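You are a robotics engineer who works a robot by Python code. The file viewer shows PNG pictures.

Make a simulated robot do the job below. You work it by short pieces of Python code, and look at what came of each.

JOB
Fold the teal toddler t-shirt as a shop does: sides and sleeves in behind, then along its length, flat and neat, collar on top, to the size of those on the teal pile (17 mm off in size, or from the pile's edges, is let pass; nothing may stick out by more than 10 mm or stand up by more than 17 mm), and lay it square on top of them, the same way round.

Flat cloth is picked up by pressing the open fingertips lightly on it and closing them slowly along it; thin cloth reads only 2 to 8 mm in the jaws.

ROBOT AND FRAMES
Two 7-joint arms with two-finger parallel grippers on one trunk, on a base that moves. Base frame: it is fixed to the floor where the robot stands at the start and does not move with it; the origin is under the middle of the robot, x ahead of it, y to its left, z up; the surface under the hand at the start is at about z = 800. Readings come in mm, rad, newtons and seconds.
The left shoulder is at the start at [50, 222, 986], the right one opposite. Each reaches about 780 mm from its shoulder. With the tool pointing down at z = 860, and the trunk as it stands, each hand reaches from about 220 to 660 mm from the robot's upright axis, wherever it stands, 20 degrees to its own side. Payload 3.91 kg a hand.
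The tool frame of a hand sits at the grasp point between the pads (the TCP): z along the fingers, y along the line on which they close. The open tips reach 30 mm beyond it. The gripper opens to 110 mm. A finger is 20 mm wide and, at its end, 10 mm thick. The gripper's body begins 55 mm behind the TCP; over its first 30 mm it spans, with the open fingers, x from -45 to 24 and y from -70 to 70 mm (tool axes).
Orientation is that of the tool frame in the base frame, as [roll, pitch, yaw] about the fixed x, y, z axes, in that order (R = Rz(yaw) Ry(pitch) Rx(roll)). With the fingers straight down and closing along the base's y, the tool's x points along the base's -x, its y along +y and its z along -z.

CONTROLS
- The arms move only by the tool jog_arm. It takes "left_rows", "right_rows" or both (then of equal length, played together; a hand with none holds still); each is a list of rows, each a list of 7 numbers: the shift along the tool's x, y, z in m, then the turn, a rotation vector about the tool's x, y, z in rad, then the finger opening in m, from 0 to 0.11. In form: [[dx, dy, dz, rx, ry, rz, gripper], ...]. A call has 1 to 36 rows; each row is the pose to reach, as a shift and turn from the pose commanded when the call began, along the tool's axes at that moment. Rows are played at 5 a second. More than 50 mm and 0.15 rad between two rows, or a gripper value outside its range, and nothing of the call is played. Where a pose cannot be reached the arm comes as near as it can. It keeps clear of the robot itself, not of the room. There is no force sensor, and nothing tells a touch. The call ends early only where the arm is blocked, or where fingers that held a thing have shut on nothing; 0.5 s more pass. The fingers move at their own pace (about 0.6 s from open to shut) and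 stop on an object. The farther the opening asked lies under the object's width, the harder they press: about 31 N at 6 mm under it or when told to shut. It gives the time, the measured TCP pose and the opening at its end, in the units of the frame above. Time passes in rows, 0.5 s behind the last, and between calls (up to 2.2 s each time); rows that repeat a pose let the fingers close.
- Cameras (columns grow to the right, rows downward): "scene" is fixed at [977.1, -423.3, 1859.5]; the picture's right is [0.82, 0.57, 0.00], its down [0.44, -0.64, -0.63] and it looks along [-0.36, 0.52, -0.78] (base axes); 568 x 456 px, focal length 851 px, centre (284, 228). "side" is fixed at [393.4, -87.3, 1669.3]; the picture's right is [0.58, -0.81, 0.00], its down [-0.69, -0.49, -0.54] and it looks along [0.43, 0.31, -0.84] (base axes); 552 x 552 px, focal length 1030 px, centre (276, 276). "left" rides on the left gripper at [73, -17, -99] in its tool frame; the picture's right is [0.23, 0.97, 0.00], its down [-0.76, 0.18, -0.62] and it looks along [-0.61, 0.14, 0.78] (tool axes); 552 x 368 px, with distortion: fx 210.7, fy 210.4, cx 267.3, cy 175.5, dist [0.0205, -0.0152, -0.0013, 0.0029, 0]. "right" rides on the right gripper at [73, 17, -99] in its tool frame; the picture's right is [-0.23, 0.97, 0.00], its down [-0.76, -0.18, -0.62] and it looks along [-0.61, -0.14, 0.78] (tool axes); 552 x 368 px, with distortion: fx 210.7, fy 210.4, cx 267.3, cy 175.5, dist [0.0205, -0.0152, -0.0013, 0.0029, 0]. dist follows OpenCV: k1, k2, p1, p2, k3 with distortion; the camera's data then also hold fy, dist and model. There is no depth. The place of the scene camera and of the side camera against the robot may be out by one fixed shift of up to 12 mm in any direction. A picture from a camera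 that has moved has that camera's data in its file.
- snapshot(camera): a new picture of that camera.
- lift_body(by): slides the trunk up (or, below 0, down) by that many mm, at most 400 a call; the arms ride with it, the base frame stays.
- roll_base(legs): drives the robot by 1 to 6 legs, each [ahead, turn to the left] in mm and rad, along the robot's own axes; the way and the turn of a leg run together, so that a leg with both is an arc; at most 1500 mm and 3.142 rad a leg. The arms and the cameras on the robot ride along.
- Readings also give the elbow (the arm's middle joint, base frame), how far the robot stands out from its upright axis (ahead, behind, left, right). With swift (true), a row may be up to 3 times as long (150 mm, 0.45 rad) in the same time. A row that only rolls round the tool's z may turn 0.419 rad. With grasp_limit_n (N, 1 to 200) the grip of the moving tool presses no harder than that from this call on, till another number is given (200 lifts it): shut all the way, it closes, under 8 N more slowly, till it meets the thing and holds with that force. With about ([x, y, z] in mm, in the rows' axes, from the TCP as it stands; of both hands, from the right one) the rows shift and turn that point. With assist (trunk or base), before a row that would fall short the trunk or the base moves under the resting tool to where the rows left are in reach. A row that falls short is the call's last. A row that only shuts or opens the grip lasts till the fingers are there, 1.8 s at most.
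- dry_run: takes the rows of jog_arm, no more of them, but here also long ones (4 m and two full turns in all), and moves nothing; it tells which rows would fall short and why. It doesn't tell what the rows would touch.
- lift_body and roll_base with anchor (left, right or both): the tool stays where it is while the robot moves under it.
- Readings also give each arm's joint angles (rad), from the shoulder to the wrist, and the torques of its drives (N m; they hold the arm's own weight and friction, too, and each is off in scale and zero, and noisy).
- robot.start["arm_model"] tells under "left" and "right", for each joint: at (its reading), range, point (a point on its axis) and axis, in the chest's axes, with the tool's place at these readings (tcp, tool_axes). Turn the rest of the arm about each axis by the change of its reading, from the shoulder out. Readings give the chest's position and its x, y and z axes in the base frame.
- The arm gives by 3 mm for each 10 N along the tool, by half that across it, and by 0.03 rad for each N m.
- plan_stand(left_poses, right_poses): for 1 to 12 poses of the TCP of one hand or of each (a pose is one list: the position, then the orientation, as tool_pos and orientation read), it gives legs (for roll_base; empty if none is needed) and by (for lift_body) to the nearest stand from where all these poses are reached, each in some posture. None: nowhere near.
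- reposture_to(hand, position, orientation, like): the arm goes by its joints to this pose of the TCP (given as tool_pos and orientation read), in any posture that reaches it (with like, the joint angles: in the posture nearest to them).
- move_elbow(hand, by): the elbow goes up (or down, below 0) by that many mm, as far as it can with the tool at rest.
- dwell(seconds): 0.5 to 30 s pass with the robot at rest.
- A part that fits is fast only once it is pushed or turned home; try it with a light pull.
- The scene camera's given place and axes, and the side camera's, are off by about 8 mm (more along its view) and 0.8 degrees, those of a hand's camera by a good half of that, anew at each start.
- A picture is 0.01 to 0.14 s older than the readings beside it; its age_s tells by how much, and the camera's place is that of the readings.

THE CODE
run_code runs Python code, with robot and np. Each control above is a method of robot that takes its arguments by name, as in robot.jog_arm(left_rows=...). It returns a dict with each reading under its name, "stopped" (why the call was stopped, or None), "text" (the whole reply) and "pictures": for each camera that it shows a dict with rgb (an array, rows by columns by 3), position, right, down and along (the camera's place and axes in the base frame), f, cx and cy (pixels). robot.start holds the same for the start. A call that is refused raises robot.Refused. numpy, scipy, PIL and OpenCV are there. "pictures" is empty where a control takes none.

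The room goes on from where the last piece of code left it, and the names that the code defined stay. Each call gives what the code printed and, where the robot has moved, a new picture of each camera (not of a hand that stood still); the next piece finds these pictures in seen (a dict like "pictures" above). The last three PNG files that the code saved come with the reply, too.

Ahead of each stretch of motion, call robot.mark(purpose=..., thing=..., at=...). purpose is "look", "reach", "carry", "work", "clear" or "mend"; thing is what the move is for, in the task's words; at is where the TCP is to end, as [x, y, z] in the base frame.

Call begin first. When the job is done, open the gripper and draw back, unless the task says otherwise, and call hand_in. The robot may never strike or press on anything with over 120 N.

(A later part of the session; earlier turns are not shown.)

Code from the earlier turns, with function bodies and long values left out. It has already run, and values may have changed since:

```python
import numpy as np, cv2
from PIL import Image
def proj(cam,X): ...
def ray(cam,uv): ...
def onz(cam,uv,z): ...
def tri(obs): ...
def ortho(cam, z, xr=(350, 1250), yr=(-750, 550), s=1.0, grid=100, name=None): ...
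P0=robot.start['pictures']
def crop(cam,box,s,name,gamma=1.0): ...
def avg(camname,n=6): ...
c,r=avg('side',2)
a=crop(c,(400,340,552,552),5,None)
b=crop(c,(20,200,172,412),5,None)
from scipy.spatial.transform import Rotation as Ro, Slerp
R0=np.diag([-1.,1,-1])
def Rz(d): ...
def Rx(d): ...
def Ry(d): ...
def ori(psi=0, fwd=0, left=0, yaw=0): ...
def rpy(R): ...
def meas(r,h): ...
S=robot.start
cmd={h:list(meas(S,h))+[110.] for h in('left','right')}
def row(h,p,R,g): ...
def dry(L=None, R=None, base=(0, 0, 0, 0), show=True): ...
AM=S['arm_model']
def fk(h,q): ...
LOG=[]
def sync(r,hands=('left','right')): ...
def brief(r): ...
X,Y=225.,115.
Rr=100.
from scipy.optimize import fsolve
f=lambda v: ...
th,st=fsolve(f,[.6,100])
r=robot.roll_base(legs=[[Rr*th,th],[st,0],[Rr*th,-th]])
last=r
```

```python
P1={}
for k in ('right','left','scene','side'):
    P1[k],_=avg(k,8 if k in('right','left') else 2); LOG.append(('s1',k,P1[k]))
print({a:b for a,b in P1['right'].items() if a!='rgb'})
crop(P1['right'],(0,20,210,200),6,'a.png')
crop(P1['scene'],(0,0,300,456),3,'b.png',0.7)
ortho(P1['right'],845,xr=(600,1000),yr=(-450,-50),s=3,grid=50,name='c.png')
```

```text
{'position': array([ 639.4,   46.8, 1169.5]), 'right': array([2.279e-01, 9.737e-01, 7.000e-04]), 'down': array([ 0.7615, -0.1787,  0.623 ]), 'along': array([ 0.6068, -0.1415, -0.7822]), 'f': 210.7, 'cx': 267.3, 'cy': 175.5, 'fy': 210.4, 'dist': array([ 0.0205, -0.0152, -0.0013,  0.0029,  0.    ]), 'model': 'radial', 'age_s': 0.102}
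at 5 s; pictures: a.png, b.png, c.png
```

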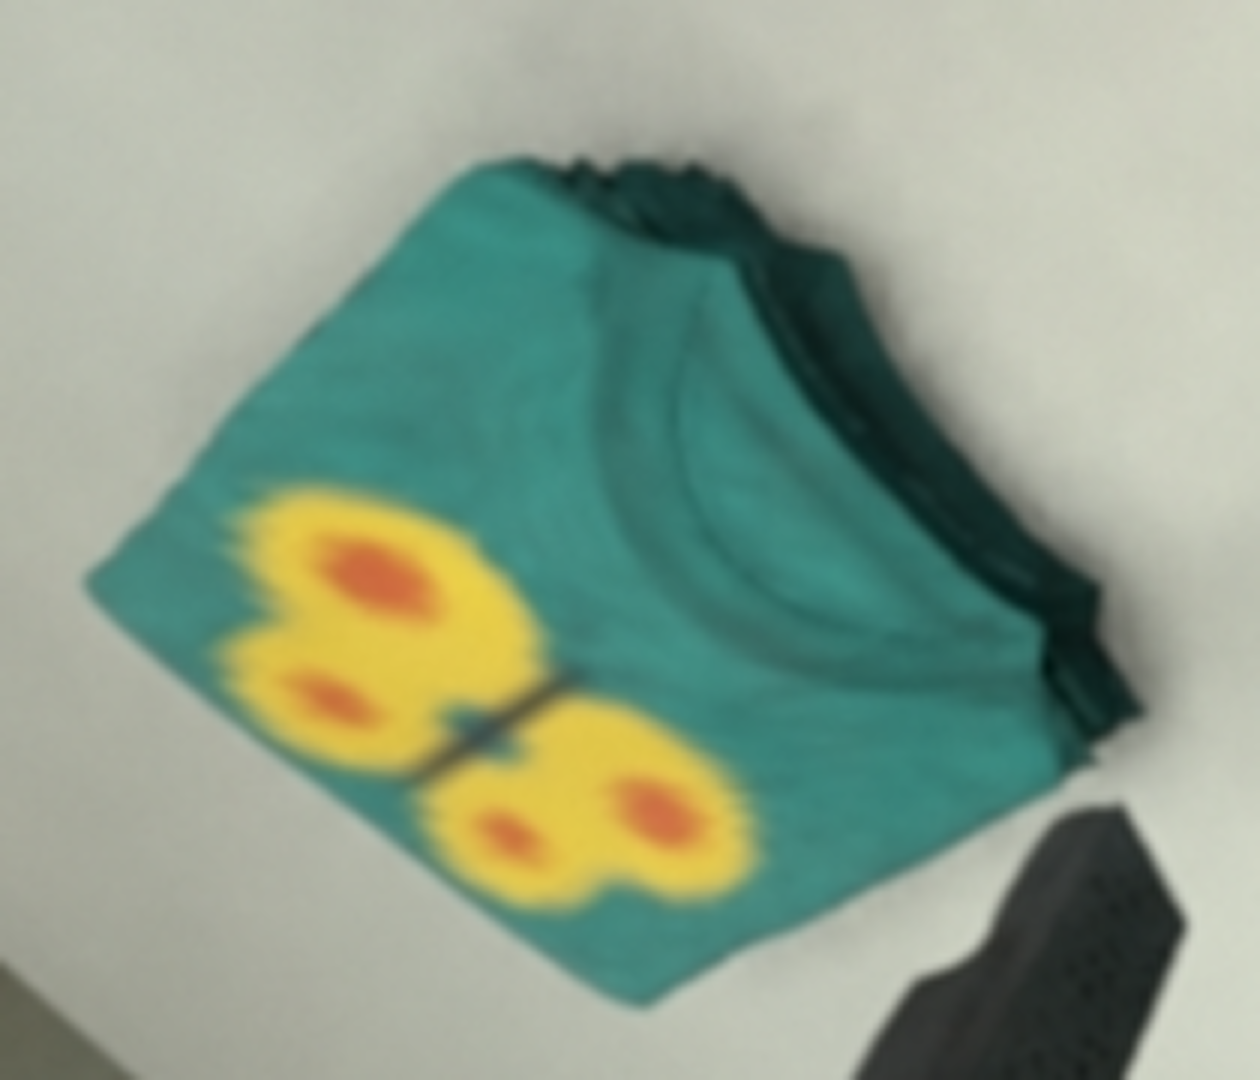

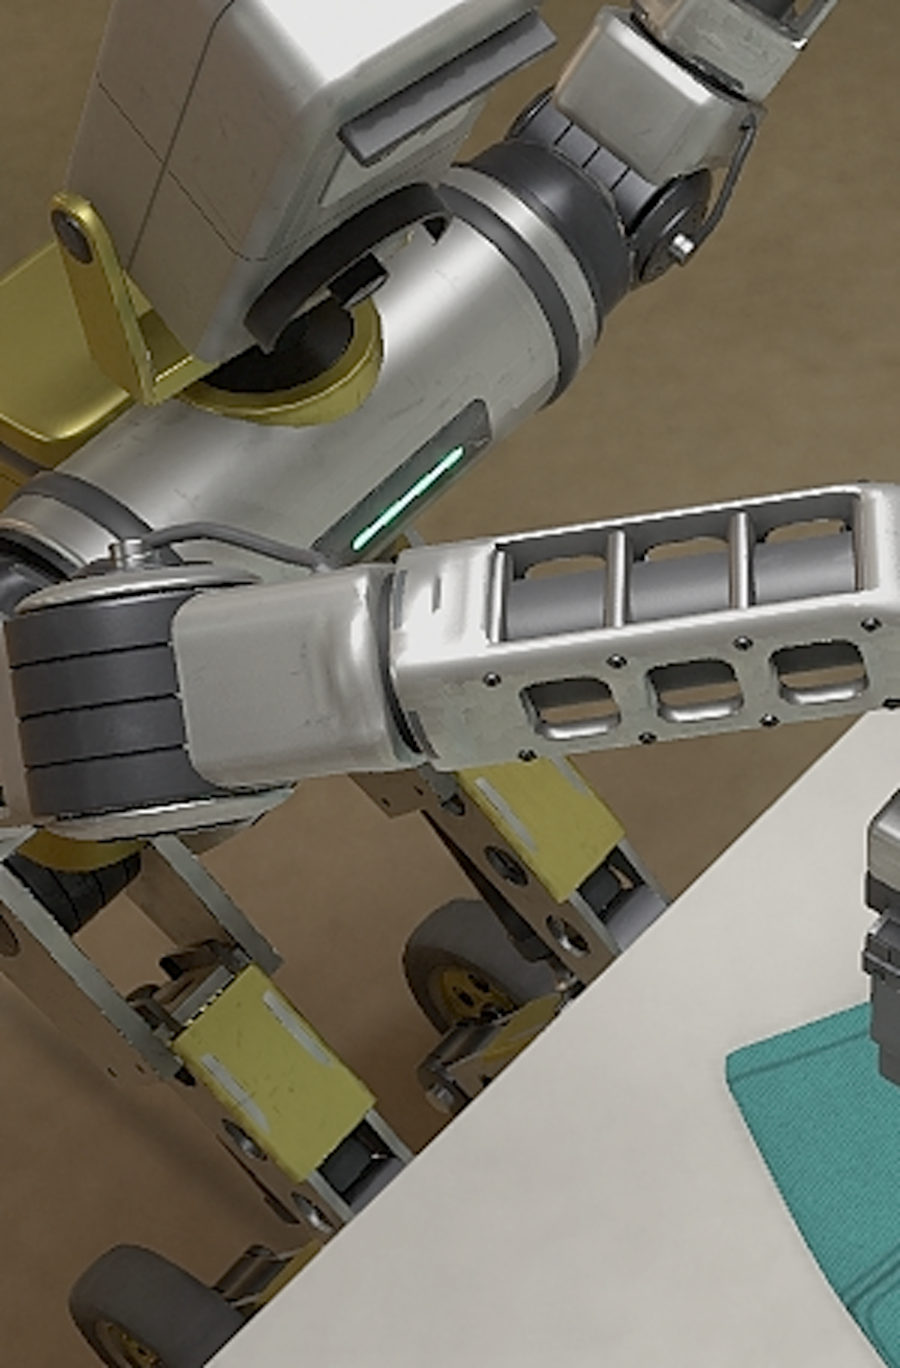

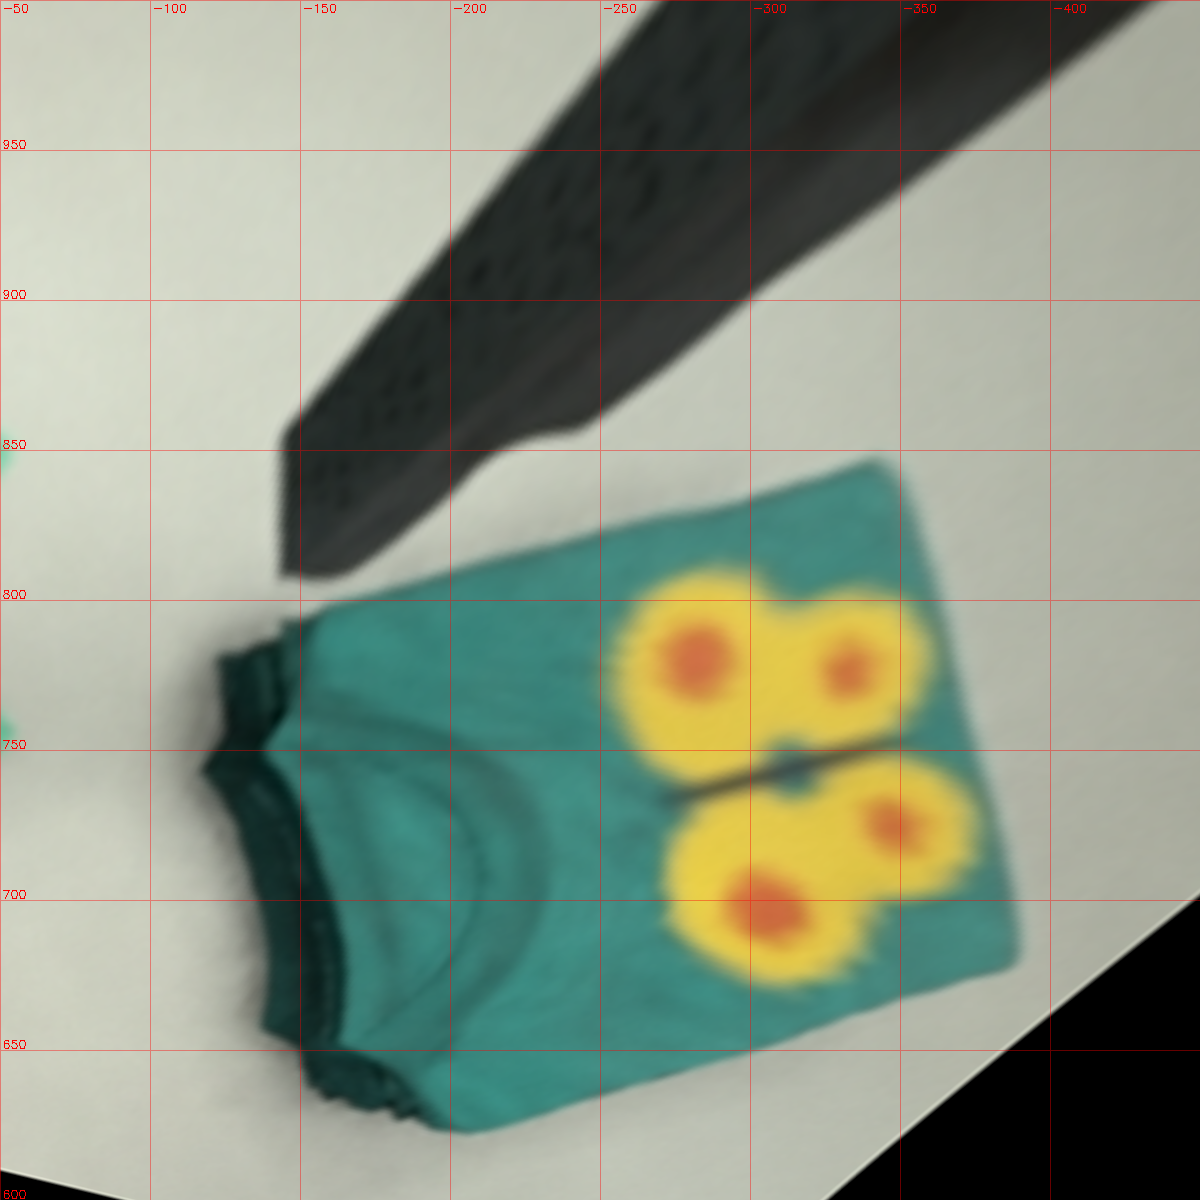

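```python
from scipy import ndimage as ndi
def spots(cam,minn=5):
    im=cam['rgb'].astype(float); R,G,B=im[...,0],im[...,1],im[...,2]
    yel=(R>140)&(G>110)&(B<0.62*G)&(R>0.95*G)
    fill=ndi.binary_fill_holes(yel|((R>140)&(G<0.75*R)&(B<0.55*R)))
    m=fill&(G<0.68*R)&(R>140)
    lab,n=ndi.label(m); out=[]
    for i in range(1,n+1):
        mm=lab==i
        if mm.sum()<minn: continue
        md=ndi.binary_dilation(mm,iterations=2)
        if (fill[md]).mean()<0.9: continue
        w=np.clip((0.84-G/np.maximum(R,1)),0,None)*md
        yy,xx=np.nonzero(md); out.append((round((xx*w[md]).sum()/w[md].sum(),2),round((yy*w[md]).sum()/w[md].sum(),2),int(mm.sum())))
    return out
for t,k,c in LOG:
    print(t,k,[(s,onz(c,s[:2],800).round(0)[:2].tolist()) for s in spots(c)])
def tealness(cam):
    im=cam['rgb'].astype(float); return (im[...,1]-im[...,0])/(im[...,1]+im[...,0]+20)
def tiles(items,s=8,w=16,name='a.png',nc=6):
    T=[]
    for cam,uv,lab in items:
        u,v=uv; M=np.array([[s,0,(w-u)*s],[0,s,(w-v)*s]],float)
        im=cv2.warpAffine(cam['rgb'],M,(2*w*s,2*w*s),flags=cv2.INTER_CUBIC)
        cv2.drawMarker(im,(w*s,w*s),(255,0,0),cv2.MARKER_CROSS,10,1); cv2.putText(im,lab,(2,12),0,0.4,(255,0,255),1);T.append(im)
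    while len(T)%nc: T.append(np.zeros_like(T[0]))
    Image.fromarray(np.vstack([np.hstack(T[i:i+nc]) for i in range(0,len(T),nc)])).save(name)
V={'sc':P0['scene'],'si':P0['side'],'r0':P0['right'],'l0':P0['left'],'r1':P1['right'],'l1':P1['left']}
F={'hemN':dict(sc=(417,228),si=(48,322),r0=(544,104.5),l0=(288.5,198.6),l1=(264,103.5)),
'hemF':dict(si=(246.5,111),r0=(479,220),r1=(459,163)),
'pitN':dict(sc=(325.6,346.5),si=(266,468),r0=(389,135.5),l0=(183,182),l1=(110,69),r1=(322,7)),
'pitF':dict(si=(452,219),r1=(333,185)),
'slN':dict(sc=(310.5,326),si=(228.5,490),r0=(401.6,115),l0=(189,170.5),l1=(116,48.5)),
'slF':dict(si=(456,188),r1=(339,199)),
'tc':dict(sc=(407,121),l0=(391,171.5),l1=(409,49)),
'colN':dict(si=(510.5,484),r0=(302,191),r1=(223,112),l1=(19,110))}
tiles([(V[k],uv,n+' '+k) for n,o in F.items() for k,uv in o.items()],s=7,w=14,nc=7)
```

```text
start scene [((np.float64(413.68), np.float64(394.84), 112), [807.0, 137.0]), ((np.float64(385.83), np.float64(415.61), 234), [791.0, 88.0]), ((np.float64(449.25), np.float64(415.52), 124), [862.0, 137.0]), ((np.float64(442.66), np.float64(448.94), 225), [877.0, 89.0])]
start right [((np.float64(193.54), np.float64(202.41), 30), [746.0, -335.0]), ((np.float64(216.79), np.float64(223.72), 27), [837.0, -309.0]), ((np.float64(196.74), np.float64(225.82), 6), [833.0, -367.0])]
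start left []
start side [((np.float64(376.12), np.float64(312.82), 207), [864.0, 130.0]), ((np.float64(426.47), np.float64(325.92), 415), [880.0, 83.0]), ((np.float64(346.28), np.float64(352.68), 227), [810.0, 130.0]), ((np.float64(380.11), np.float64(390.92), 468), [795.0, 82.0])]
s1 right [((np.float64(301.03), np.float64(103.65), 141), [782.0, 74.0]), ((np.float64(329.42), np.float64(105.85), 65), [798.0, 122.0]), ((np.float64(62.5), np.float64(116.03), 138), [705.0, -354.0]), ((np.float64(330.85), np.float64(132.79), 44), [852.0, 123.0]), ((np.float64(55.41), np.float64(136.43), 42), [737.0, -402.0]), ((np.float64(306.68), np.float64(144.82), 84), [867.0, 75.0]), ((np.float64(109.45), np.float64(155.31), 83), [799.0, -328.0]), ((np.float64(84.53), np.float64(158.84), 30), [795.0, -385.0])]
s1 left [((np.float64(99.16), np.float64(131.0), 107), [780.0, 61.0])]
s1 scene [((np.float64(413.69), np.float64(394.86), 119), [807.0, 137.0]), ((np.float64(385.84), np.float64(415.65), 245), [791.0, 88.0]), ((np.float64(449.2), np.float64(415.5), 125), [862.0, 137.0]), ((np.float64(442.59), np.float64(448.87), 229), [877.0, 89.0])]
s1 side [((np.float64(346.28), np.float64(352.7), 231), [810.0, 130.0]), ((np.float64(380.13), np.float64(390.91), 474), [795.0, 82.0])]
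at 5 s; pictures: a.png
```

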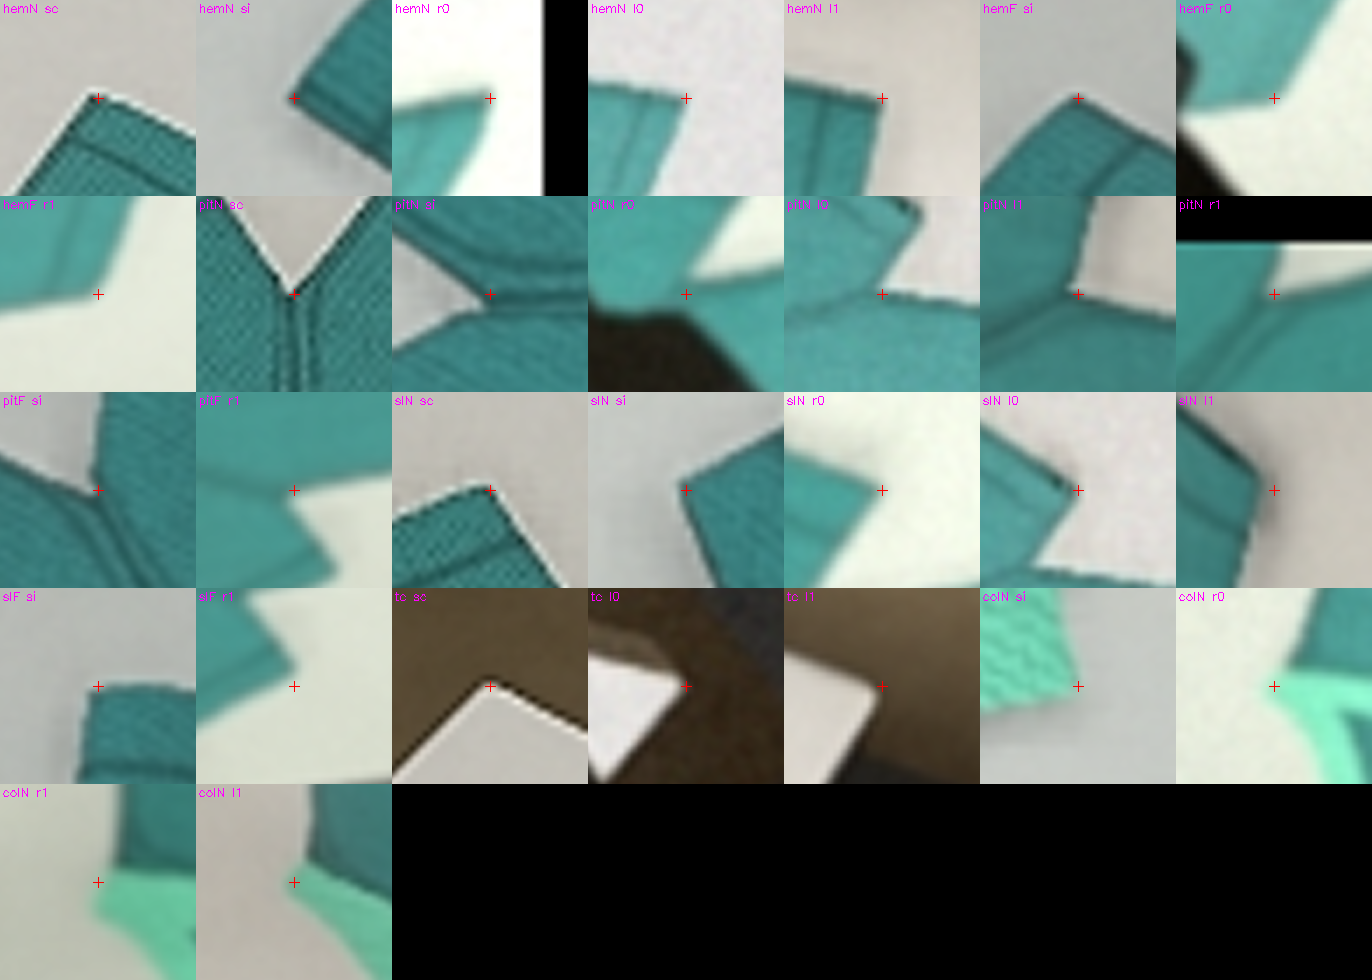

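```python
F={'hemN':dict(sc=(416.6,227.6),si=(47.7,322),r0=(544.6,103.2),l0=(288.4,198.5),l1=(263.8,103.9)),
'hemF':dict(si=(246.3,110.4),r0=(479.2,220.2),r1=(458.8,162.8)),
'pitN':dict(sc=(325.4,346.3),si=(265.7,469),r0=(389,133.6),l0=(182,181.5),l1=(108.7,68.5),r1=(320.5,7.3)),
'pitF':dict(si=(451.5,220),r1=(332,186)),
'slN':dict(sc=(310.2,325),si=(227.8,489.7),r0=(401.5,114.3),l0=(188.7,170.6),l1=(114.2,47)),
'slF':dict(si=(455,188.3),r1=(339.7,196.7)),
'tc':dict(sc=(407,120.2),l0=(390.8,171.2),l1=(409,49)),
'colN':dict(si=(510.5,484.7),r0=(300.6,191),r1=(222,116),l1=(17.6,111)),
'spBN':dict(sc=(385.83,415.61),si=(380.11,390.92),r1=(301.03,103.65),l1=(99.16,131.0)),
'spSN':dict(sc=(413.68,394.84),si=(346.28,352.68),r1=(329.42,105.85)),
'spSF':dict(sc=(449.25,415.52),si=(376.12,312.82),r1=(330.85,132.79)),
'spBF':dict(si=(426.47,325.92),r1=(306.68,144.82)),
'pBN':dict(r0=(193.54,202.41),r1=(62.5,116.03)),
'pBF':dict(r0=(216.79,223.72),r1=(109.45,155.31)),
'pSF':dict(r0=(196.74,225.82),r1=(84.53,158.84)),
'pcolN':dict(r0=(247.7,173),r1=(122.3,63)),
'pcolF':dict(r0=(271.3,206),r1=(174,125)),
'pbotN':dict(r0=(250.7,162),r1=(140.7,62.3)),
'pbotF':dict(r0=(271.5,194),r1=(183.3,117.5))}
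it=[]
for h,k in(('right','r1'),('left','l1')):
    p,R=meas(last,h)
    for x in(10,-10):
        for y in(-54.9,54.9):
            it.append((V[k],proj(V[k],p+R@[x,y,30]),f'{k} {x} {y}'))
for nm,rr,c in(('0',S,P0['scene']),('1',last,P1['scene'])):
  for h in('right','left'):
    p,R=meas(rr,h)
    for y in(-60,60):
        it.append((c,proj(c,p+R@[0,y,30]),f'sc{nm} {h} {y}'))
for n in F:
    if n[0]=='p' and n[1]!='i':
        for k,uv in F[n].items(): it.append((V[k],uv,n+' '+k))
tiles(it,s=6,w=18,nc=8)
```

```text
at 5 s; pictures: a.png
```

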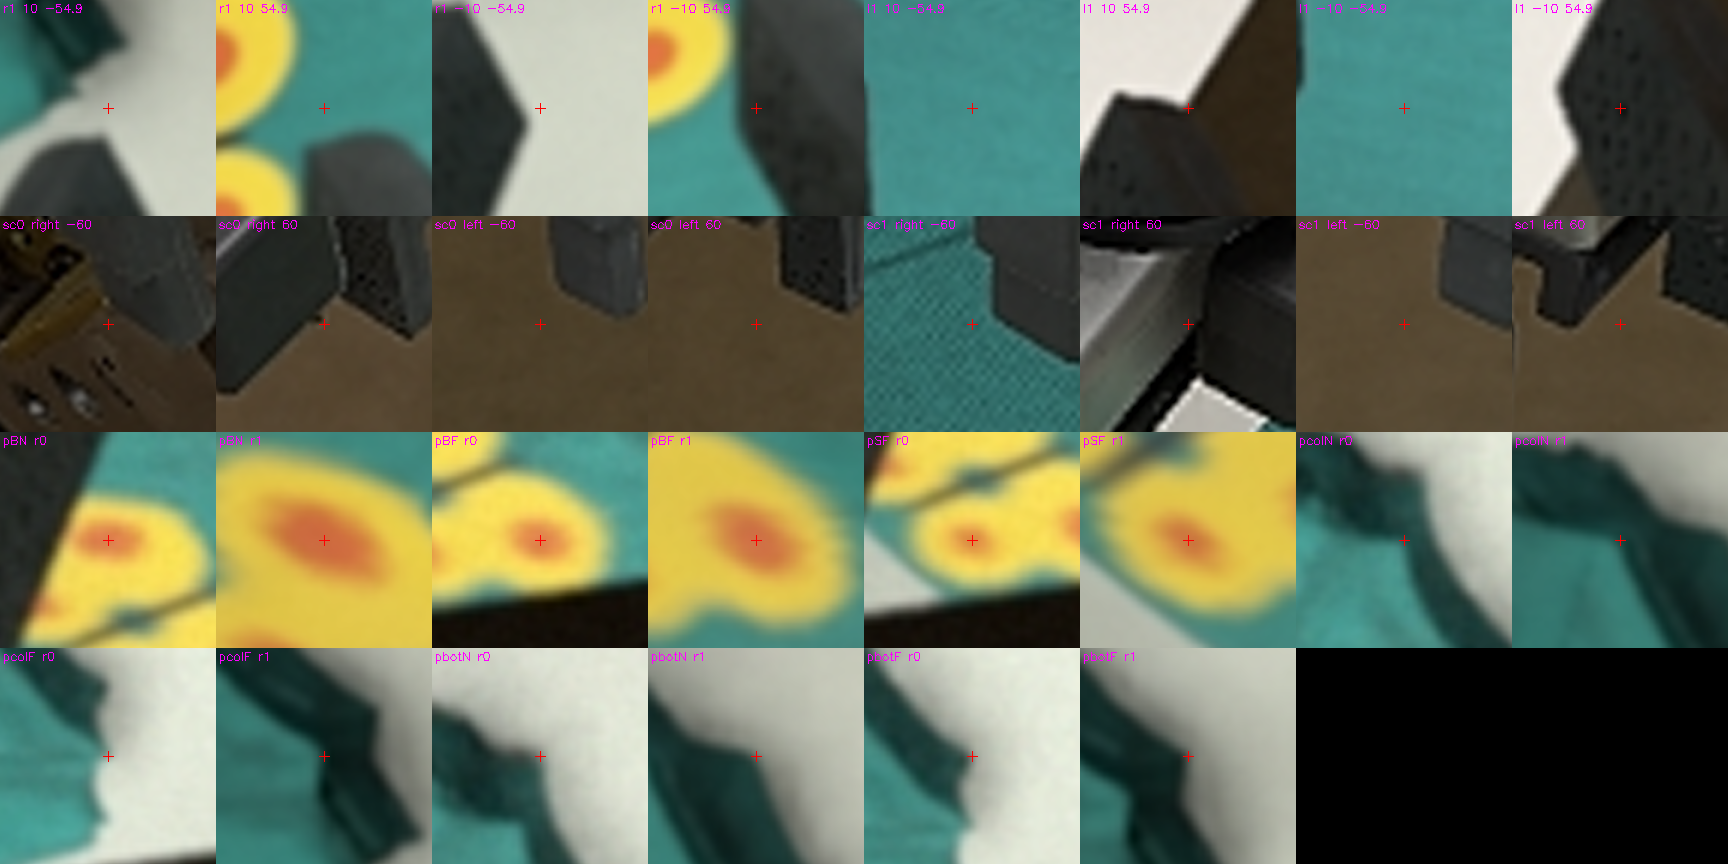

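```python
from scipy.optimize import least_squares
VN={'sc':'scene','si':'side','r0':'right','r1':'right','l0':'left','l1':'left'}
def corr(cam,par):
    c=dict(cam); A=np.array([cam['right'],cam['down'],cam['along']],float).T
    U,_,Vt=np.linalg.svd(A);A=U@Vt
    c['position']=np.array(cam['position'])+A@par[:3]
    B=A@Ro.from_rotvec(par[3:]).as_matrix(); c['right'],c['down'],c['along']=B[:,0],B[:,1],B[:,2]
    return c
KN=[] # (view, X, uv, sigma)
p,R=meas(last,'right')
for x,y,uv in((10,-54.9,(186.8,154.3)),(10,54.9,(346.2,121.3)),(-10,-54.9,(196.8,174)),(-10,54.9,(346.2,143))): KN.append(('r1',p+R@[x,y,30],uv,1.2))
p,R=meas(last,'left')
for x,y,uv in((10,-54.9,(171,111.5)),(10,54.9,(336,145)),(-10,-54.9,(171.5,137)),(-10,54.9,(326.5,165))): KN.append(('l1',p+R@[x,y,30],uv,1.2))
for rr,h,y,d in((S,'right',-60,(9.5,-1.5)),(S,'left',-60,(10,-5)),(last,'right',-60,(13.5,0.5)),(last,'left',-60,(14,-4))):
    p,R=meas(rr,h); X=p+R@[0,y,30]; KN.append(('sc',X,proj(V['sc'],X)+d,1.5))
F['pcolF']['r0']=(270,205.5);F['pbotF']['r0']=(271,194.5)
cams=['scene','side','right','left']
def BA(F,KN,flat=()):
    names=list(F); X0=[tri([(V[k],np.array(uv,float)) for k,uv in F[n].items()])[0] for n in names]
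    def res(v,out=False):
        par={c:v[6*i:6*i+6] for i,c in enumerate(cams)}; X=v[25:].reshape(-1,3); zt=v[24]
        C={k:corr(V[k],par[VN[k]]) for k in V}; e=[];rep={}
        for n,x in zip(names,X):
            for k,uv in F[n].items():
                d=proj(C[k],x)-uv; rep[n,k]=d.round(1); e+=list(d/(0.3 if n[:2] in('sp','pB','pS') else 0.7))
            if n in flat: e.append((x[2]-zt-flat[n])/1.0)
        for i,(k,x,uv,s) in enumerate(KN):
            d=proj(C[k],x)-uv; rep['KN',k,i]=d.round(1); e+=list(d/s)
        for c in cams:
            s=(9,0.012) if c in('scene','side') else (4,0.007)
            e+=list(par[c][:3]/s[0])+list(par[c][3:]/s[1])
        if out: return par,dict(zip(names,X)),zt,rep
        return np.array(e)
    o=least_squares(res,np.r_[np.zeros(24),800,np.ravel(X0)],x_scale='jac',loss='soft_l1',f_scale=2)
    cov=np.linalg.inv(o.jac.T@o.jac); print('sd zt',np.sqrt(cov[24,24]))
    return res(o.x,True)
flat=dict(tc=0,hemN=2,hemF=2,pitN=2,pitF=2,slN=3,slF=3,spBN=4,spBF=4,spSN=4,spSF=4)
CAL,XP,zt,rep=BA(F,KN,flat)
print(zt,{k:v.round(4) for k,v in CAL.items()})
for n,x in XP.items(): print(n,x.round(1),{k[1]:v.tolist() for k,v in rep.items() if k[0]==n})
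print({k:v.tolist() for k,v in rep.items() if k[0]=='KN'})
tiles([(V[k],uv,k) for k,x,uv,s in KN],s=6,w=18,nc=6)
```

```text
sd zt 1.4012949666387347
797.6593264227238 {'scene': array([-6.47160e+00, -3.95170e+00,  1.43325e+01, -7.30000e-03,
       -8.40000e-03, -4.50000e-03]), 'side': array([-3.71890e+00,  4.71010e+00, -1.50962e+01, -7.40000e-03,
       -3.10000e-03,  1.30000e-03]), 'right': array([ 3.0790e-01, -2.4924e+00, -2.1212e+00,  1.3000e-03,  6.1000e-03,
       -1.5000e-03]), 'left': array([ 8.0613e+00,  1.4008e+00,  3.2425e+00, -8.0000e-04,  7.7000e-03,
        2.1000e-03])}
hemN [651.8 382.4 800. ] {'sc': [0.0, 0.1], 'si': [0.1, -0.0], 'r0': [-0.2, -0.3], 'l0': [0.3, -0.0], 'l1': [0.1, 0.1]}
hemF [983.  386.9 799.6] {'si': [-0.5, 0.1], 'r0': [-0.1, 0.7], 'r1': [-0.4, 0.3]}
pitN [653.5 119.5 800. ] {'sc': [-0.0, 0.8], 'si': [-0.0, -0.0], 'r0': [0.4, -0.0], 'l0': [0.4, -0.3], 'l1': [-0.3, 0.1], 'r1': [0.1, -0.2]}
pitF [987.8 123.4 799.7] {'si': [-0.0, -0.0], 'r1': [-0.1, -0.0]}
slN [617.4 135.3 801.1] {'sc': [0.4, 1.4], 'si': [-0.4, 0.1], 'r0': [0.2, 0.1], 'l0': [0.5, 0.3], 'l1': [-0.3, -0.4]}
slF [1024.8  140.9  800.7] {'si': [0.2, -0.0], 'r1': [0.3, -0.5]}
tc [516.6 586.  797.5] {'sc': [-0.1, -0.5], 'l0': [0.1, -0.1], 'l1': [-0.3, 0.2]}
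colN [769.4 -66.6 798.6] {'si': [-0.2, 0.1], 'r0': [-0.4, 1.1], 'r1': [-0.2, 0.1], 'l1': [0.3, -0.3]}
spBN [778.3  77.4 801.3] {'sc': [0.0, -0.0], 'si': [-0.0, -0.0], 'r1': [-0.1, -0.0], 'l1': [-0.0, 0.1]}
spSN [793.5 125.6 801.5] {'sc': [0.0, -0.1], 'si': [0.1, -0.0], 'r1': [0.0, -0.1]}
spSF [847.5 126.3 801.1] {'sc': [-0.1, -0.0], 'si': [0.1, -0.1], 'r1': [0.1, -0.0]}
spBF [863.3  78.3 801.7] {'si': [0.0, 0.1], 'r1': [0.1, 0.1]}
pBN [ 693.5 -290.5  855.3] {'r0': [0.0, -0.0], 'r1': [-0.0, 0.0]}
pBF [ 774.2 -270.4  852.5] {'r0': [0.0, -0.0], 'r1': [-0.0, 0.0]}
pSF [ 770.6 -319.4  852.5] {'r0': [0.0, -0.0], 'r1': [-0.0, 0.0]}
pcolN [ 650.5 -159.1  845.2] {'r0': [0.2, -0.3], 'r1': [-0.2, 0.2]}
pcolF [ 750.8 -136.3  843. ] {'r0': [0.4, -0.5], 'r1': [-0.3, 0.4]}
pbotN [ 657.8 -158.8  799.3] {'r0': [-0.2, 0.2], 'r1': [0.2, -0.2]}
pbotF [ 754.6 -134.3  804.5] {'r0': [0.3, -0.4], 'r1': [-0.2, 0.3]}
{('KN', 'r1', 0): [-0.3, -1.3], ('KN', 'r1', 1): [-0.6, -1.6], ('KN', 'r1', 2): [1.6, 0.5], ('KN', 'r1', 3): [-0.7, 3.3], ('KN', 'l1', 4): [-0.1, -2.1], ('KN', 'l1', 5): [0.6, -0.5], ('KN', 'l1', 6): [0.9, 0.8], ('KN', 'l1', 7): [-1.5, 2.3], ('KN', 'sc', 8): [0.4, -0.8], ('KN', 'sc', 9): [1.1, -0.2], ('KN', 'sc', 10): [-0.9, -1.1], ('KN', 'sc', 11): [-0.5, -0.3]}
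at 5 s; pictures: a.png
```

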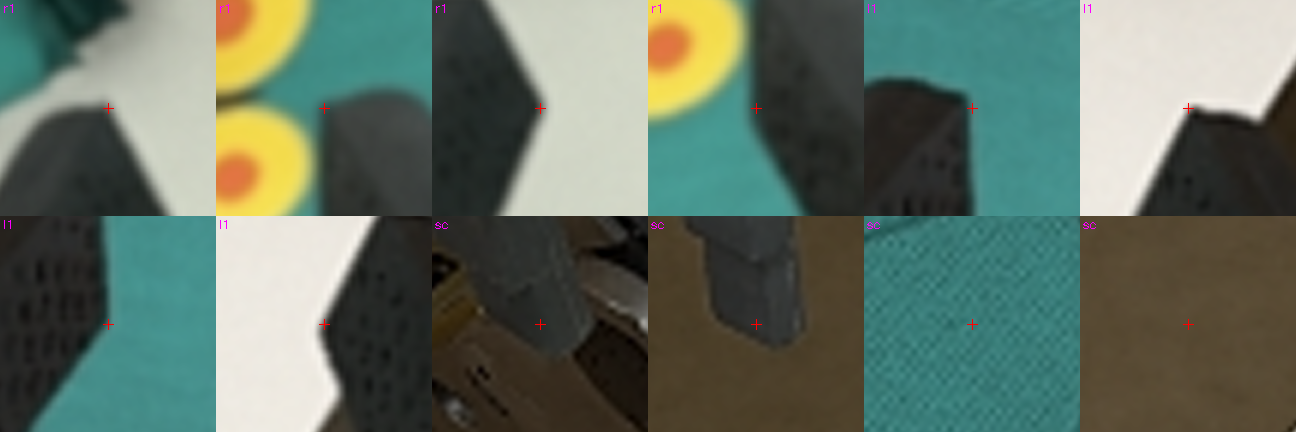

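```python
def C(name,cam): return corr(cam,CAL[name])
a=ortho(C('right',P1['right']),848,xr=(600,880),yr=(-410,-110),s=2.6,grid=50)
b=ortho(C('right',P0['right']),848,xr=(600,880),yr=(-410,-110),s=2.6,grid=50)
Image.fromarray(np.hstack([a,b])).save('a.png')
a=ortho(C('right',P1['right']),801,xr=(520,1120),yr=(-120,420),s=1.4,grid=50)
b=ortho(C('side',P0['side']),801,xr=(520,1120),yr=(-120,420),s=1.4,grid=50)
Image.fromarray(np.hstack([a,b])).save('b.png')
c=C('right',P1['right'])
for n,uv,z in(('foldN',(13.6,116.6),847),('foldF',(107,188),847),('shN',(80,46),848),('shF',(177.5,150),845),('midN',(46,82),848),('midF',(140,169),848),('foldM',(66,157),847)):
    print(n,onz(c,uv,z).round(1))
# table near edge
cs=C('scene',P0['scene']);print(onz(cs,[(407,120),(69,455)],798))
# thigh
cs=C('scene',P1['scene'])
for uv in((65,333),(112,380),(128,398)):
    d=ray(cs,uv);t=(115.5-111-cs['position'][1])/d[1];print((cs['position']+t*d-[221.7,115.5,0]).round())
```

```text
foldN [ 676.4 -380.   847. ]
foldF [ 844.4 -334.4  847. ]
shN [ 619.6 -198.8  848. ]
shF [ 794.8 -152.   845. ]
midN [ 645.9 -281.1  848. ]
midF [ 815.9 -239.4  848. ]
foldM [ 761.9 -356.1  847. ]
[[ 517.45183627  584.96635182  798.        ]
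 [ 468.37351401 -206.6873438   798.        ]]
[ -36. -111.  552.]
[  61. -111.  482.]
[  92. -111.  447.]
at 5 s; pictures: a.png, b.png
```

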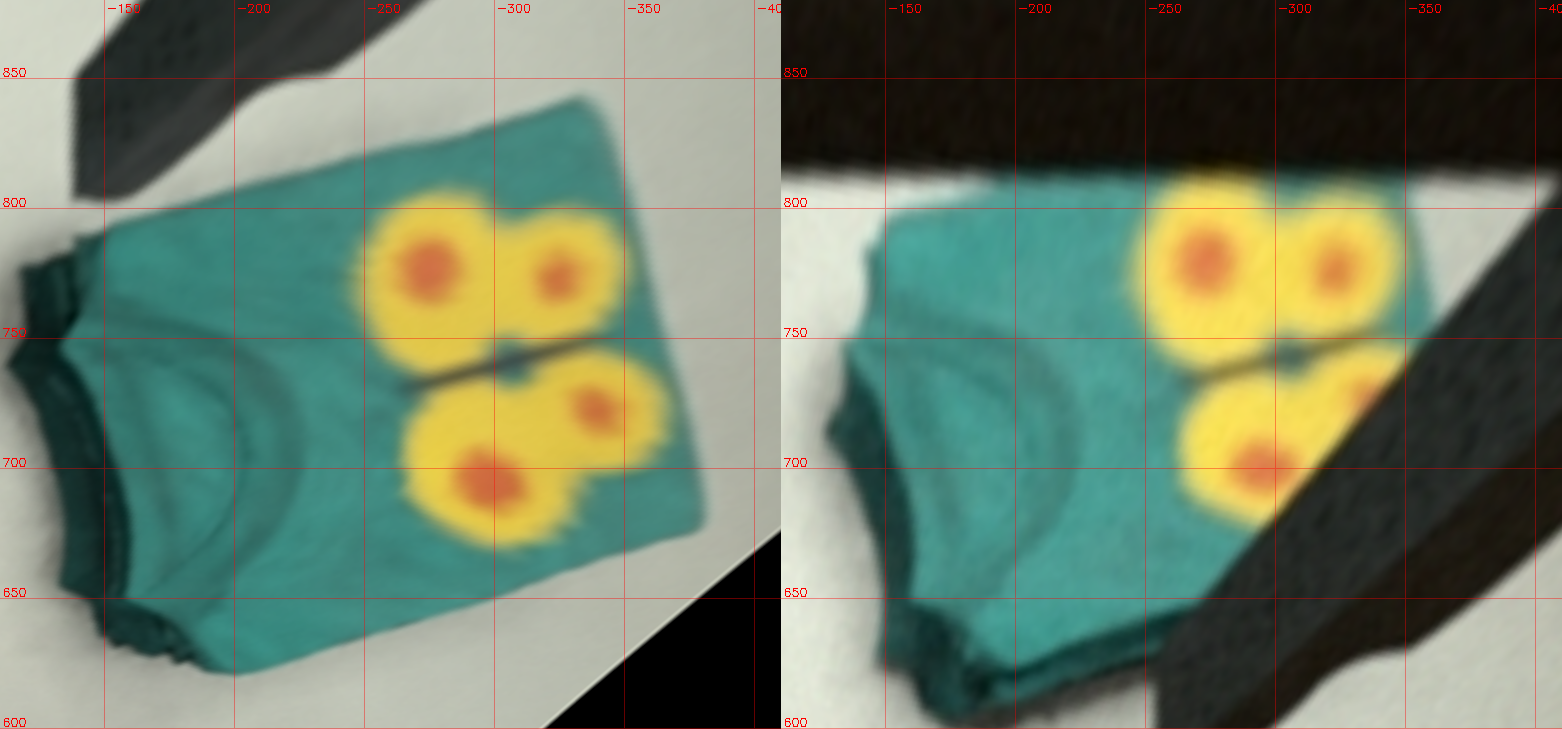

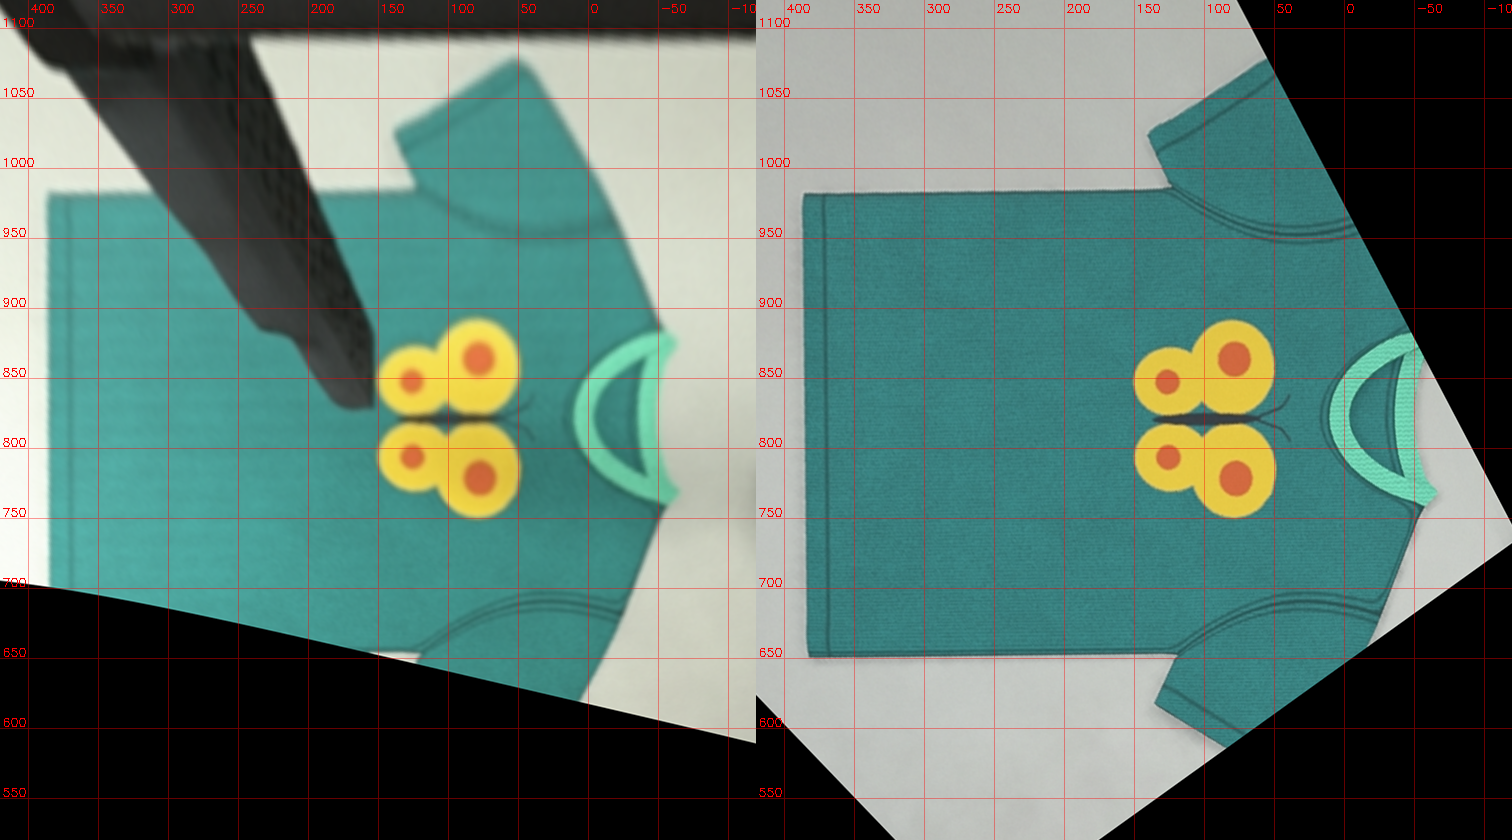

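```python
def ik(h,p,R,q0,iters=80):
    lo,hi=np.array(AM[h]['range']).T; q=np.array(q0,float)
    for i in range(iters):
        pp,RR,pts,ax=fk(h,q)
        e=np.r_[(p-pp)/300,Ro.from_matrix(R@RR.T).as_rotvec()]
        if np.abs(e).max()<1e-3: return q,True
        J=np.vstack([np.cross(ax,pp-pts).T/300,ax.T])
        dq=J.T@np.linalg.solve(J@J.T+1e-3*np.eye(6),e)
        dq*=min(1,0.4/np.abs(dq).max()); q=np.clip(q+dq,lo+.03,hi-.03)
    return q,False
def tochest(p,R,B):  # B=(x,y,heading deg,chest z)
    return Rz(-B[2])@(np.array(p,float)-[B[0],B[1],B[3]]),Rz(-B[2])@R
rng=np.random.default_rng(0)
def sols(h,p,R,B,n=60):
    p,R=tochest(p,R,B); lo,hi=np.array(AM[h]['range']).T; out=[]
    for i in range(n):
        q0=rng.uniform(lo,hi); q0[0]=rng.uniform(0,2.3);q0[1]=rng.uniform(0,1.3)
        q,ok=ik(h,p,R,q0)
        if ok: out.append((q,fk(h,q)[2][3]))
    return out
B=(330,115,0,986+180)
for h,p,psi in(('left',[910,372,829],-90),('right',[914,-24,829],90),('right',[914,-24,829],-90)):
    print(h,psi)
    for q,e in sorted(sols(h,p,ori(psi),B,24),key=lambda s:(s[0][5]>0,s[1][2])): print('  ',q.round(2),e.round())
```

```text
left -90
   [ 0.89  0.01  0.13  0.84 -0.09 -1.73 -1.68] [ 294.  229. -172.]
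   [ 1.16  0.45 -1.2   0.84  1.18 -1.45 -1.23] [ 305.  335. -105.]
   [ 1.29  0.48 -1.54  0.84  1.45 -1.33 -1.2 ] [313. 341. -76.]
   [ 1.43  0.46 -1.91  0.84  1.75 -1.19 -1.2 ] [322. 337. -44.]
   [ 1.64  0.31 -2.54  0.84  2.36 -0.98 -1.33] [337. 302.   3.]
   [ 0.9   0.19 -0.28  0.84 -2.8   1.7   1.65] [ 292.  273. -166.]
   [ 0.91  0.2  -0.32  0.84 -2.77  1.7   1.66] [ 293.  276. -165.]
   [ 1.04 -0.26  0.87  0.84  2.31  1.58  1.18] [ 308.  162. -137.]
   [ 1.13 -0.31  1.14  0.84  2.07  1.49  1.12] [ 315.  148. -115.]
   [ 1.27 -0.35  1.5   0.84  1.76  1.36  1.07] [324. 139. -83.]
   [ 1.3   0.48 -1.57  0.84 -1.67  1.32  1.95] [314. 341. -73.]
   [ 1.45  0.45 -1.94  0.84 -1.36  1.18  1.94] [323. 335. -41.]
   [ 1.55  0.4  -2.24  0.84 -1.09  1.07  1.9 ] [331. 322. -17.]
   [ 1.63  0.32 -2.52  0.84 -0.8   0.98  1.82] [337. 304.   2.]
   [ 1.64  0.31 -2.54  0.84 -0.78  0.98  1.81] [337. 302.   2.]
   [ 1.64 -0.18  2.54  0.84  0.77  0.97  1.2 ] [345. 181.   3.]
right 90
   [ 0.94 -0.25  0.24  0.74 -0.34 -1.66 -1.54] [ 296. -153. -154.]
   [ 1.03  0.1  -0.73  0.75  0.65 -1.6  -1.18] [ 312. -237. -141.]
   [ 1.09  0.15 -0.95  0.74  0.86 -1.55 -1.12] [ 318. -250. -127.]
   [ 1.09  0.15 -0.95  0.75  0.87 -1.55 -1.12] [ 318. -251. -127.]
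   [ 1.13  0.17 -1.06  0.74  0.97 -1.51 -1.09] [ 321. -256. -119.]
   [ 1.47  0.17 -2.06  0.74  1.89 -1.16 -1.04] [ 344. -256.  -38.]
   [ 0.96 -0.01 -0.39  0.74 -2.83  1.67  1.84] [ 304. -210. -155.]
   [ 0.96 -0.01 -0.39  0.74 -2.83  1.67  1.84] [ 304. -210. -155.]
   [ 0.94 -0.24  0.21  0.74  2.83  1.67  1.61] [ 296. -156. -155.]
   [ 0.99 -0.36  0.57  0.75  2.48  1.6   1.49] [ 296. -127. -140.]
   [ 1.46  0.18 -2.02  0.75 -1.29  1.17  2.1 ] [ 343. -258.  -41.]
   [ 1.6  -0.37  2.54  0.74  0.75  1.01  1.46] [ 332. -125.   -7.]
   [ 1.6   0.06 -2.54  0.74 -0.74  1.01  1.99] [ 348. -228.   -6.]
right -90
   [ 1.02  0.09 -0.7   0.74  0.63 -1.61  1.95] [ 312. -235. -142.]
   [ 0.99 -0.35  0.54  0.74 -0.64 -1.61  1.5 ] [ 295. -129. -142.]
   [ 1.   -0.37  0.61  0.74 -0.7  -1.59  1.48] [ 296. -125. -138.]
   [ 1.6   0.06 -2.54  0.74  2.4  -1.01  1.99] [ 348. -228.   -6.]
   [ 0.94 -0.24  0.21  0.75  2.83  1.67 -1.53] [ 296. -156. -155.]
   [ 0.94 -0.24  0.21  0.75  2.83  1.67 -1.53] [ 296. -156. -155.]
   [ 1.   -0.37  0.6   0.75  2.45  1.6  -1.66] [ 296. -125. -139.]
   [ 1.23  0.21 -1.37  0.75 -1.89  1.41 -1.04] [ 329. -265.  -95.]
   [ 1.29  0.22 -1.54  0.75 -1.74  1.35 -1.03] [ 334. -267.  -81.]
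   [ 1.4   0.2  -1.86  0.75 -1.45  1.23 -1.03] [ 340. -263.  -54.]
   [ 1.46  0.18 -2.01  0.75 -1.3   1.18 -1.04] [ 343. -259.  -42.]
   [ 1.49  0.16 -2.12  0.75 -1.19  1.14 -1.05] [ 345. -254.  -33.]
   [ 1.56  0.11 -2.37  0.75 -0.93  1.06 -1.1 ] [ 347. -241.  -16.]
   [ 1.6  -0.37  2.53  0.75  0.75  1.01 -1.68] [ 332. -125.   -7.]
   [ 1.6   0.06 -2.54  0.75 -0.74  1.01 -1.16] [ 348. -228.   -6.]
at 5 s; pictures: none, as the robot has not moved
```

```python
robot.mark(purpose='reach',thing='teal toddler t-shirt, far fold line at hem and shoulder',at=[910,372,930])
r=robot.roll_base(legs=[[108,0]]); brief(r)
r=robot.lift_body(by=170); brief(r); sync(r); last=r
```

```text
{'stopped': None, 'clock': 6.2, 'left_tool_pos': [696.8, 362.5, 1087.1], 'left_orientation': [3.142, -0.002, -3.142], 'left_grip_width': 109.8, 'left_joint angles': [-0.335, 2.414, 0.855, 1.632, 2.4, -1.787, 0.667], 'left_joint torques': [8.02, 4.96, 1.87, -4.48, 0.0, -0.04, -0.05], 'left_elbow': [470.0, 524.0, 1201.0], 'right_tool_pos': [820.9, 28.3, 1072.1], 'right_orientation': [-3.142, 0.0, 3.14], 'right_grip_width': 109.8, 'right_joint angles': [2.395, 0.14, -2.155, 0.963, -0.684, 1.747, -2.487], 'right_joint torques': [12.95, 1.49, 2.13, -4.02, -0.05, -0.06, 0.0], 'right_elbow': [590.0, -132.0, 1196.0], 'trunk travel left (down, up)': [-228.0, 255.0], 'robot x, y, heading': [330.8, 115.2, 0.002], 'stands out': [540.0, 290.0, 480.0, 320.0], 'chest position': [330.6, 115.3, 985.8]}
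{'stopped': None, 'clock': 9.0, 'left_tool_pos': [697.5, 362.6, 1256.4], 'left_orientation': [3.142, -0.002, -3.142], 'left_grip_width': 109.8, 'left_joint angles': [-0.335, 2.414, 0.855, 1.63, 2.4, -1.789, 0.667], 'left_joint torques': [8.1, 6.35, 1.91, -4.7, 0.16, -0.19, -0.08], 'left_elbow': [471.0, 524.0, 1370.0], 'right_tool_pos': [821.2, 28.3, 1241.4], 'right_orientation': [-3.142, 0.0, 3.14], 'right_grip_width': 109.8, 'right_joint angles': [2.396, 0.14, -2.157, 0.967, -0.684, 1.745, -2.487], 'right_joint torques': [13.21, 0.25, 2.27, -4.02, -0.01, 0.08, -0.02], 'right_elbow': [590.0, -132.0, 1366.0], 'trunk travel left (down, up)': [-398.0, 85.0], 'robot x, y, heading': [331.3, 115.3, 0.002], 'stands out': [540.0, 290.0, 480.0, 320.0], 'chest position': [331.1, 115.4, 1155.2]}
at 9 s; pictures: scene, right, left, side
```

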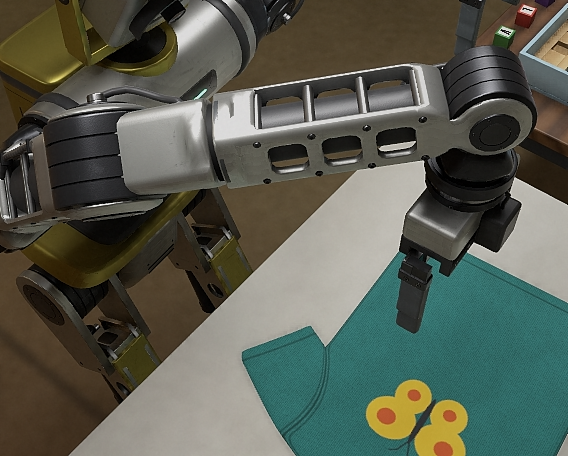

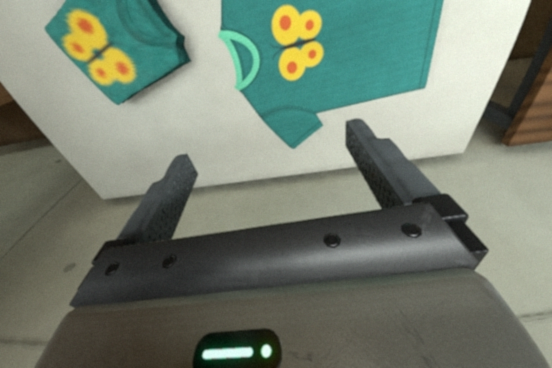

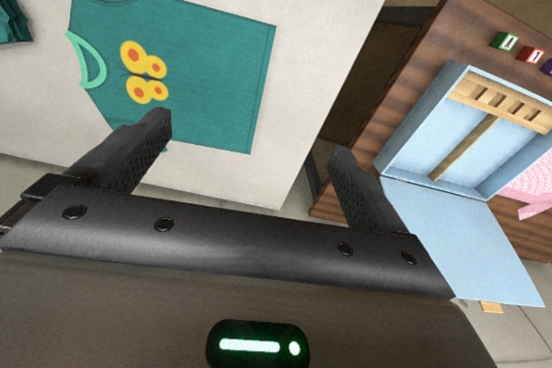

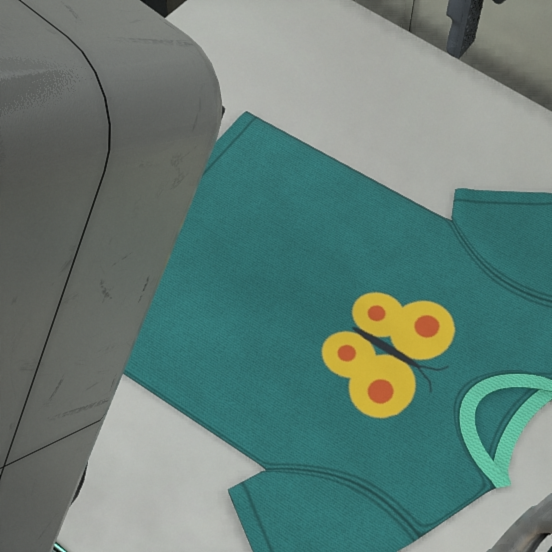

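```python
P2={}
for k in ('right','left'):
    P2[k],_=avg(k,8); LOG.append(('s2',k,P2[k]))
V['r2']=P2['right'];V['l2']=P2['left'];VN['r2']='right';VN['l2']='left'
it=[]
for k in('r2','l2'):
    c=C(VN[k],V[k]); sp=spots(V[k],3)
    for n,x in XP.items():
        uv=proj(c,x)
        if not(3<uv[0]<549 and 3<uv[1]<200): continue
        if n[:2] in('sp','pB','pS'):
            d=[np.hypot(s[0]-uv[0],s[1]-uv[1]) for s in sp]
            if d and min(d)<3:
                s=sp[int(np.argmin(d))]; F[n][k]=(float(s[0]),float(s[1])); print(k,n,(np.array(s[:2])-uv).round(2))
        else: it.append((V[k],uv,f'{k} {n} {uv[0]:.1f} {uv[1]:.1f}'))
tiles(it,s=7,w=14,nc=7)
a=ortho(C('right',P2['right']),846,xr=(600,880),yr=(-410,-110),s=2.6,grid=50)
b=ortho(C('right',P1['right']),846,xr=(600,880),yr=(-410,-110),s=2.6,grid=50)
Image.fromarray(np.hstack([a,b])).save('b.png')
```

```text
r2 spBN [ 0.25 -0.13]
r2 spSN [0.27 0.  ]
r2 spSF [ 0.1  -0.06]
r2 spBF [0.14 0.02]
r2 pBN [-0.04 -0.24]
r2 pBF [-0.01 -0.37]
r2 pSF [ 0.03 -0.1 ]
l2 spBN [-0.17 -0.05]
l2 spSN [-0.14  0.01]
l2 spSF [-0.29 -0.04]
l2 spBF [-0.16  0.07]
at 9 s; pictures: a.png, b.png
```

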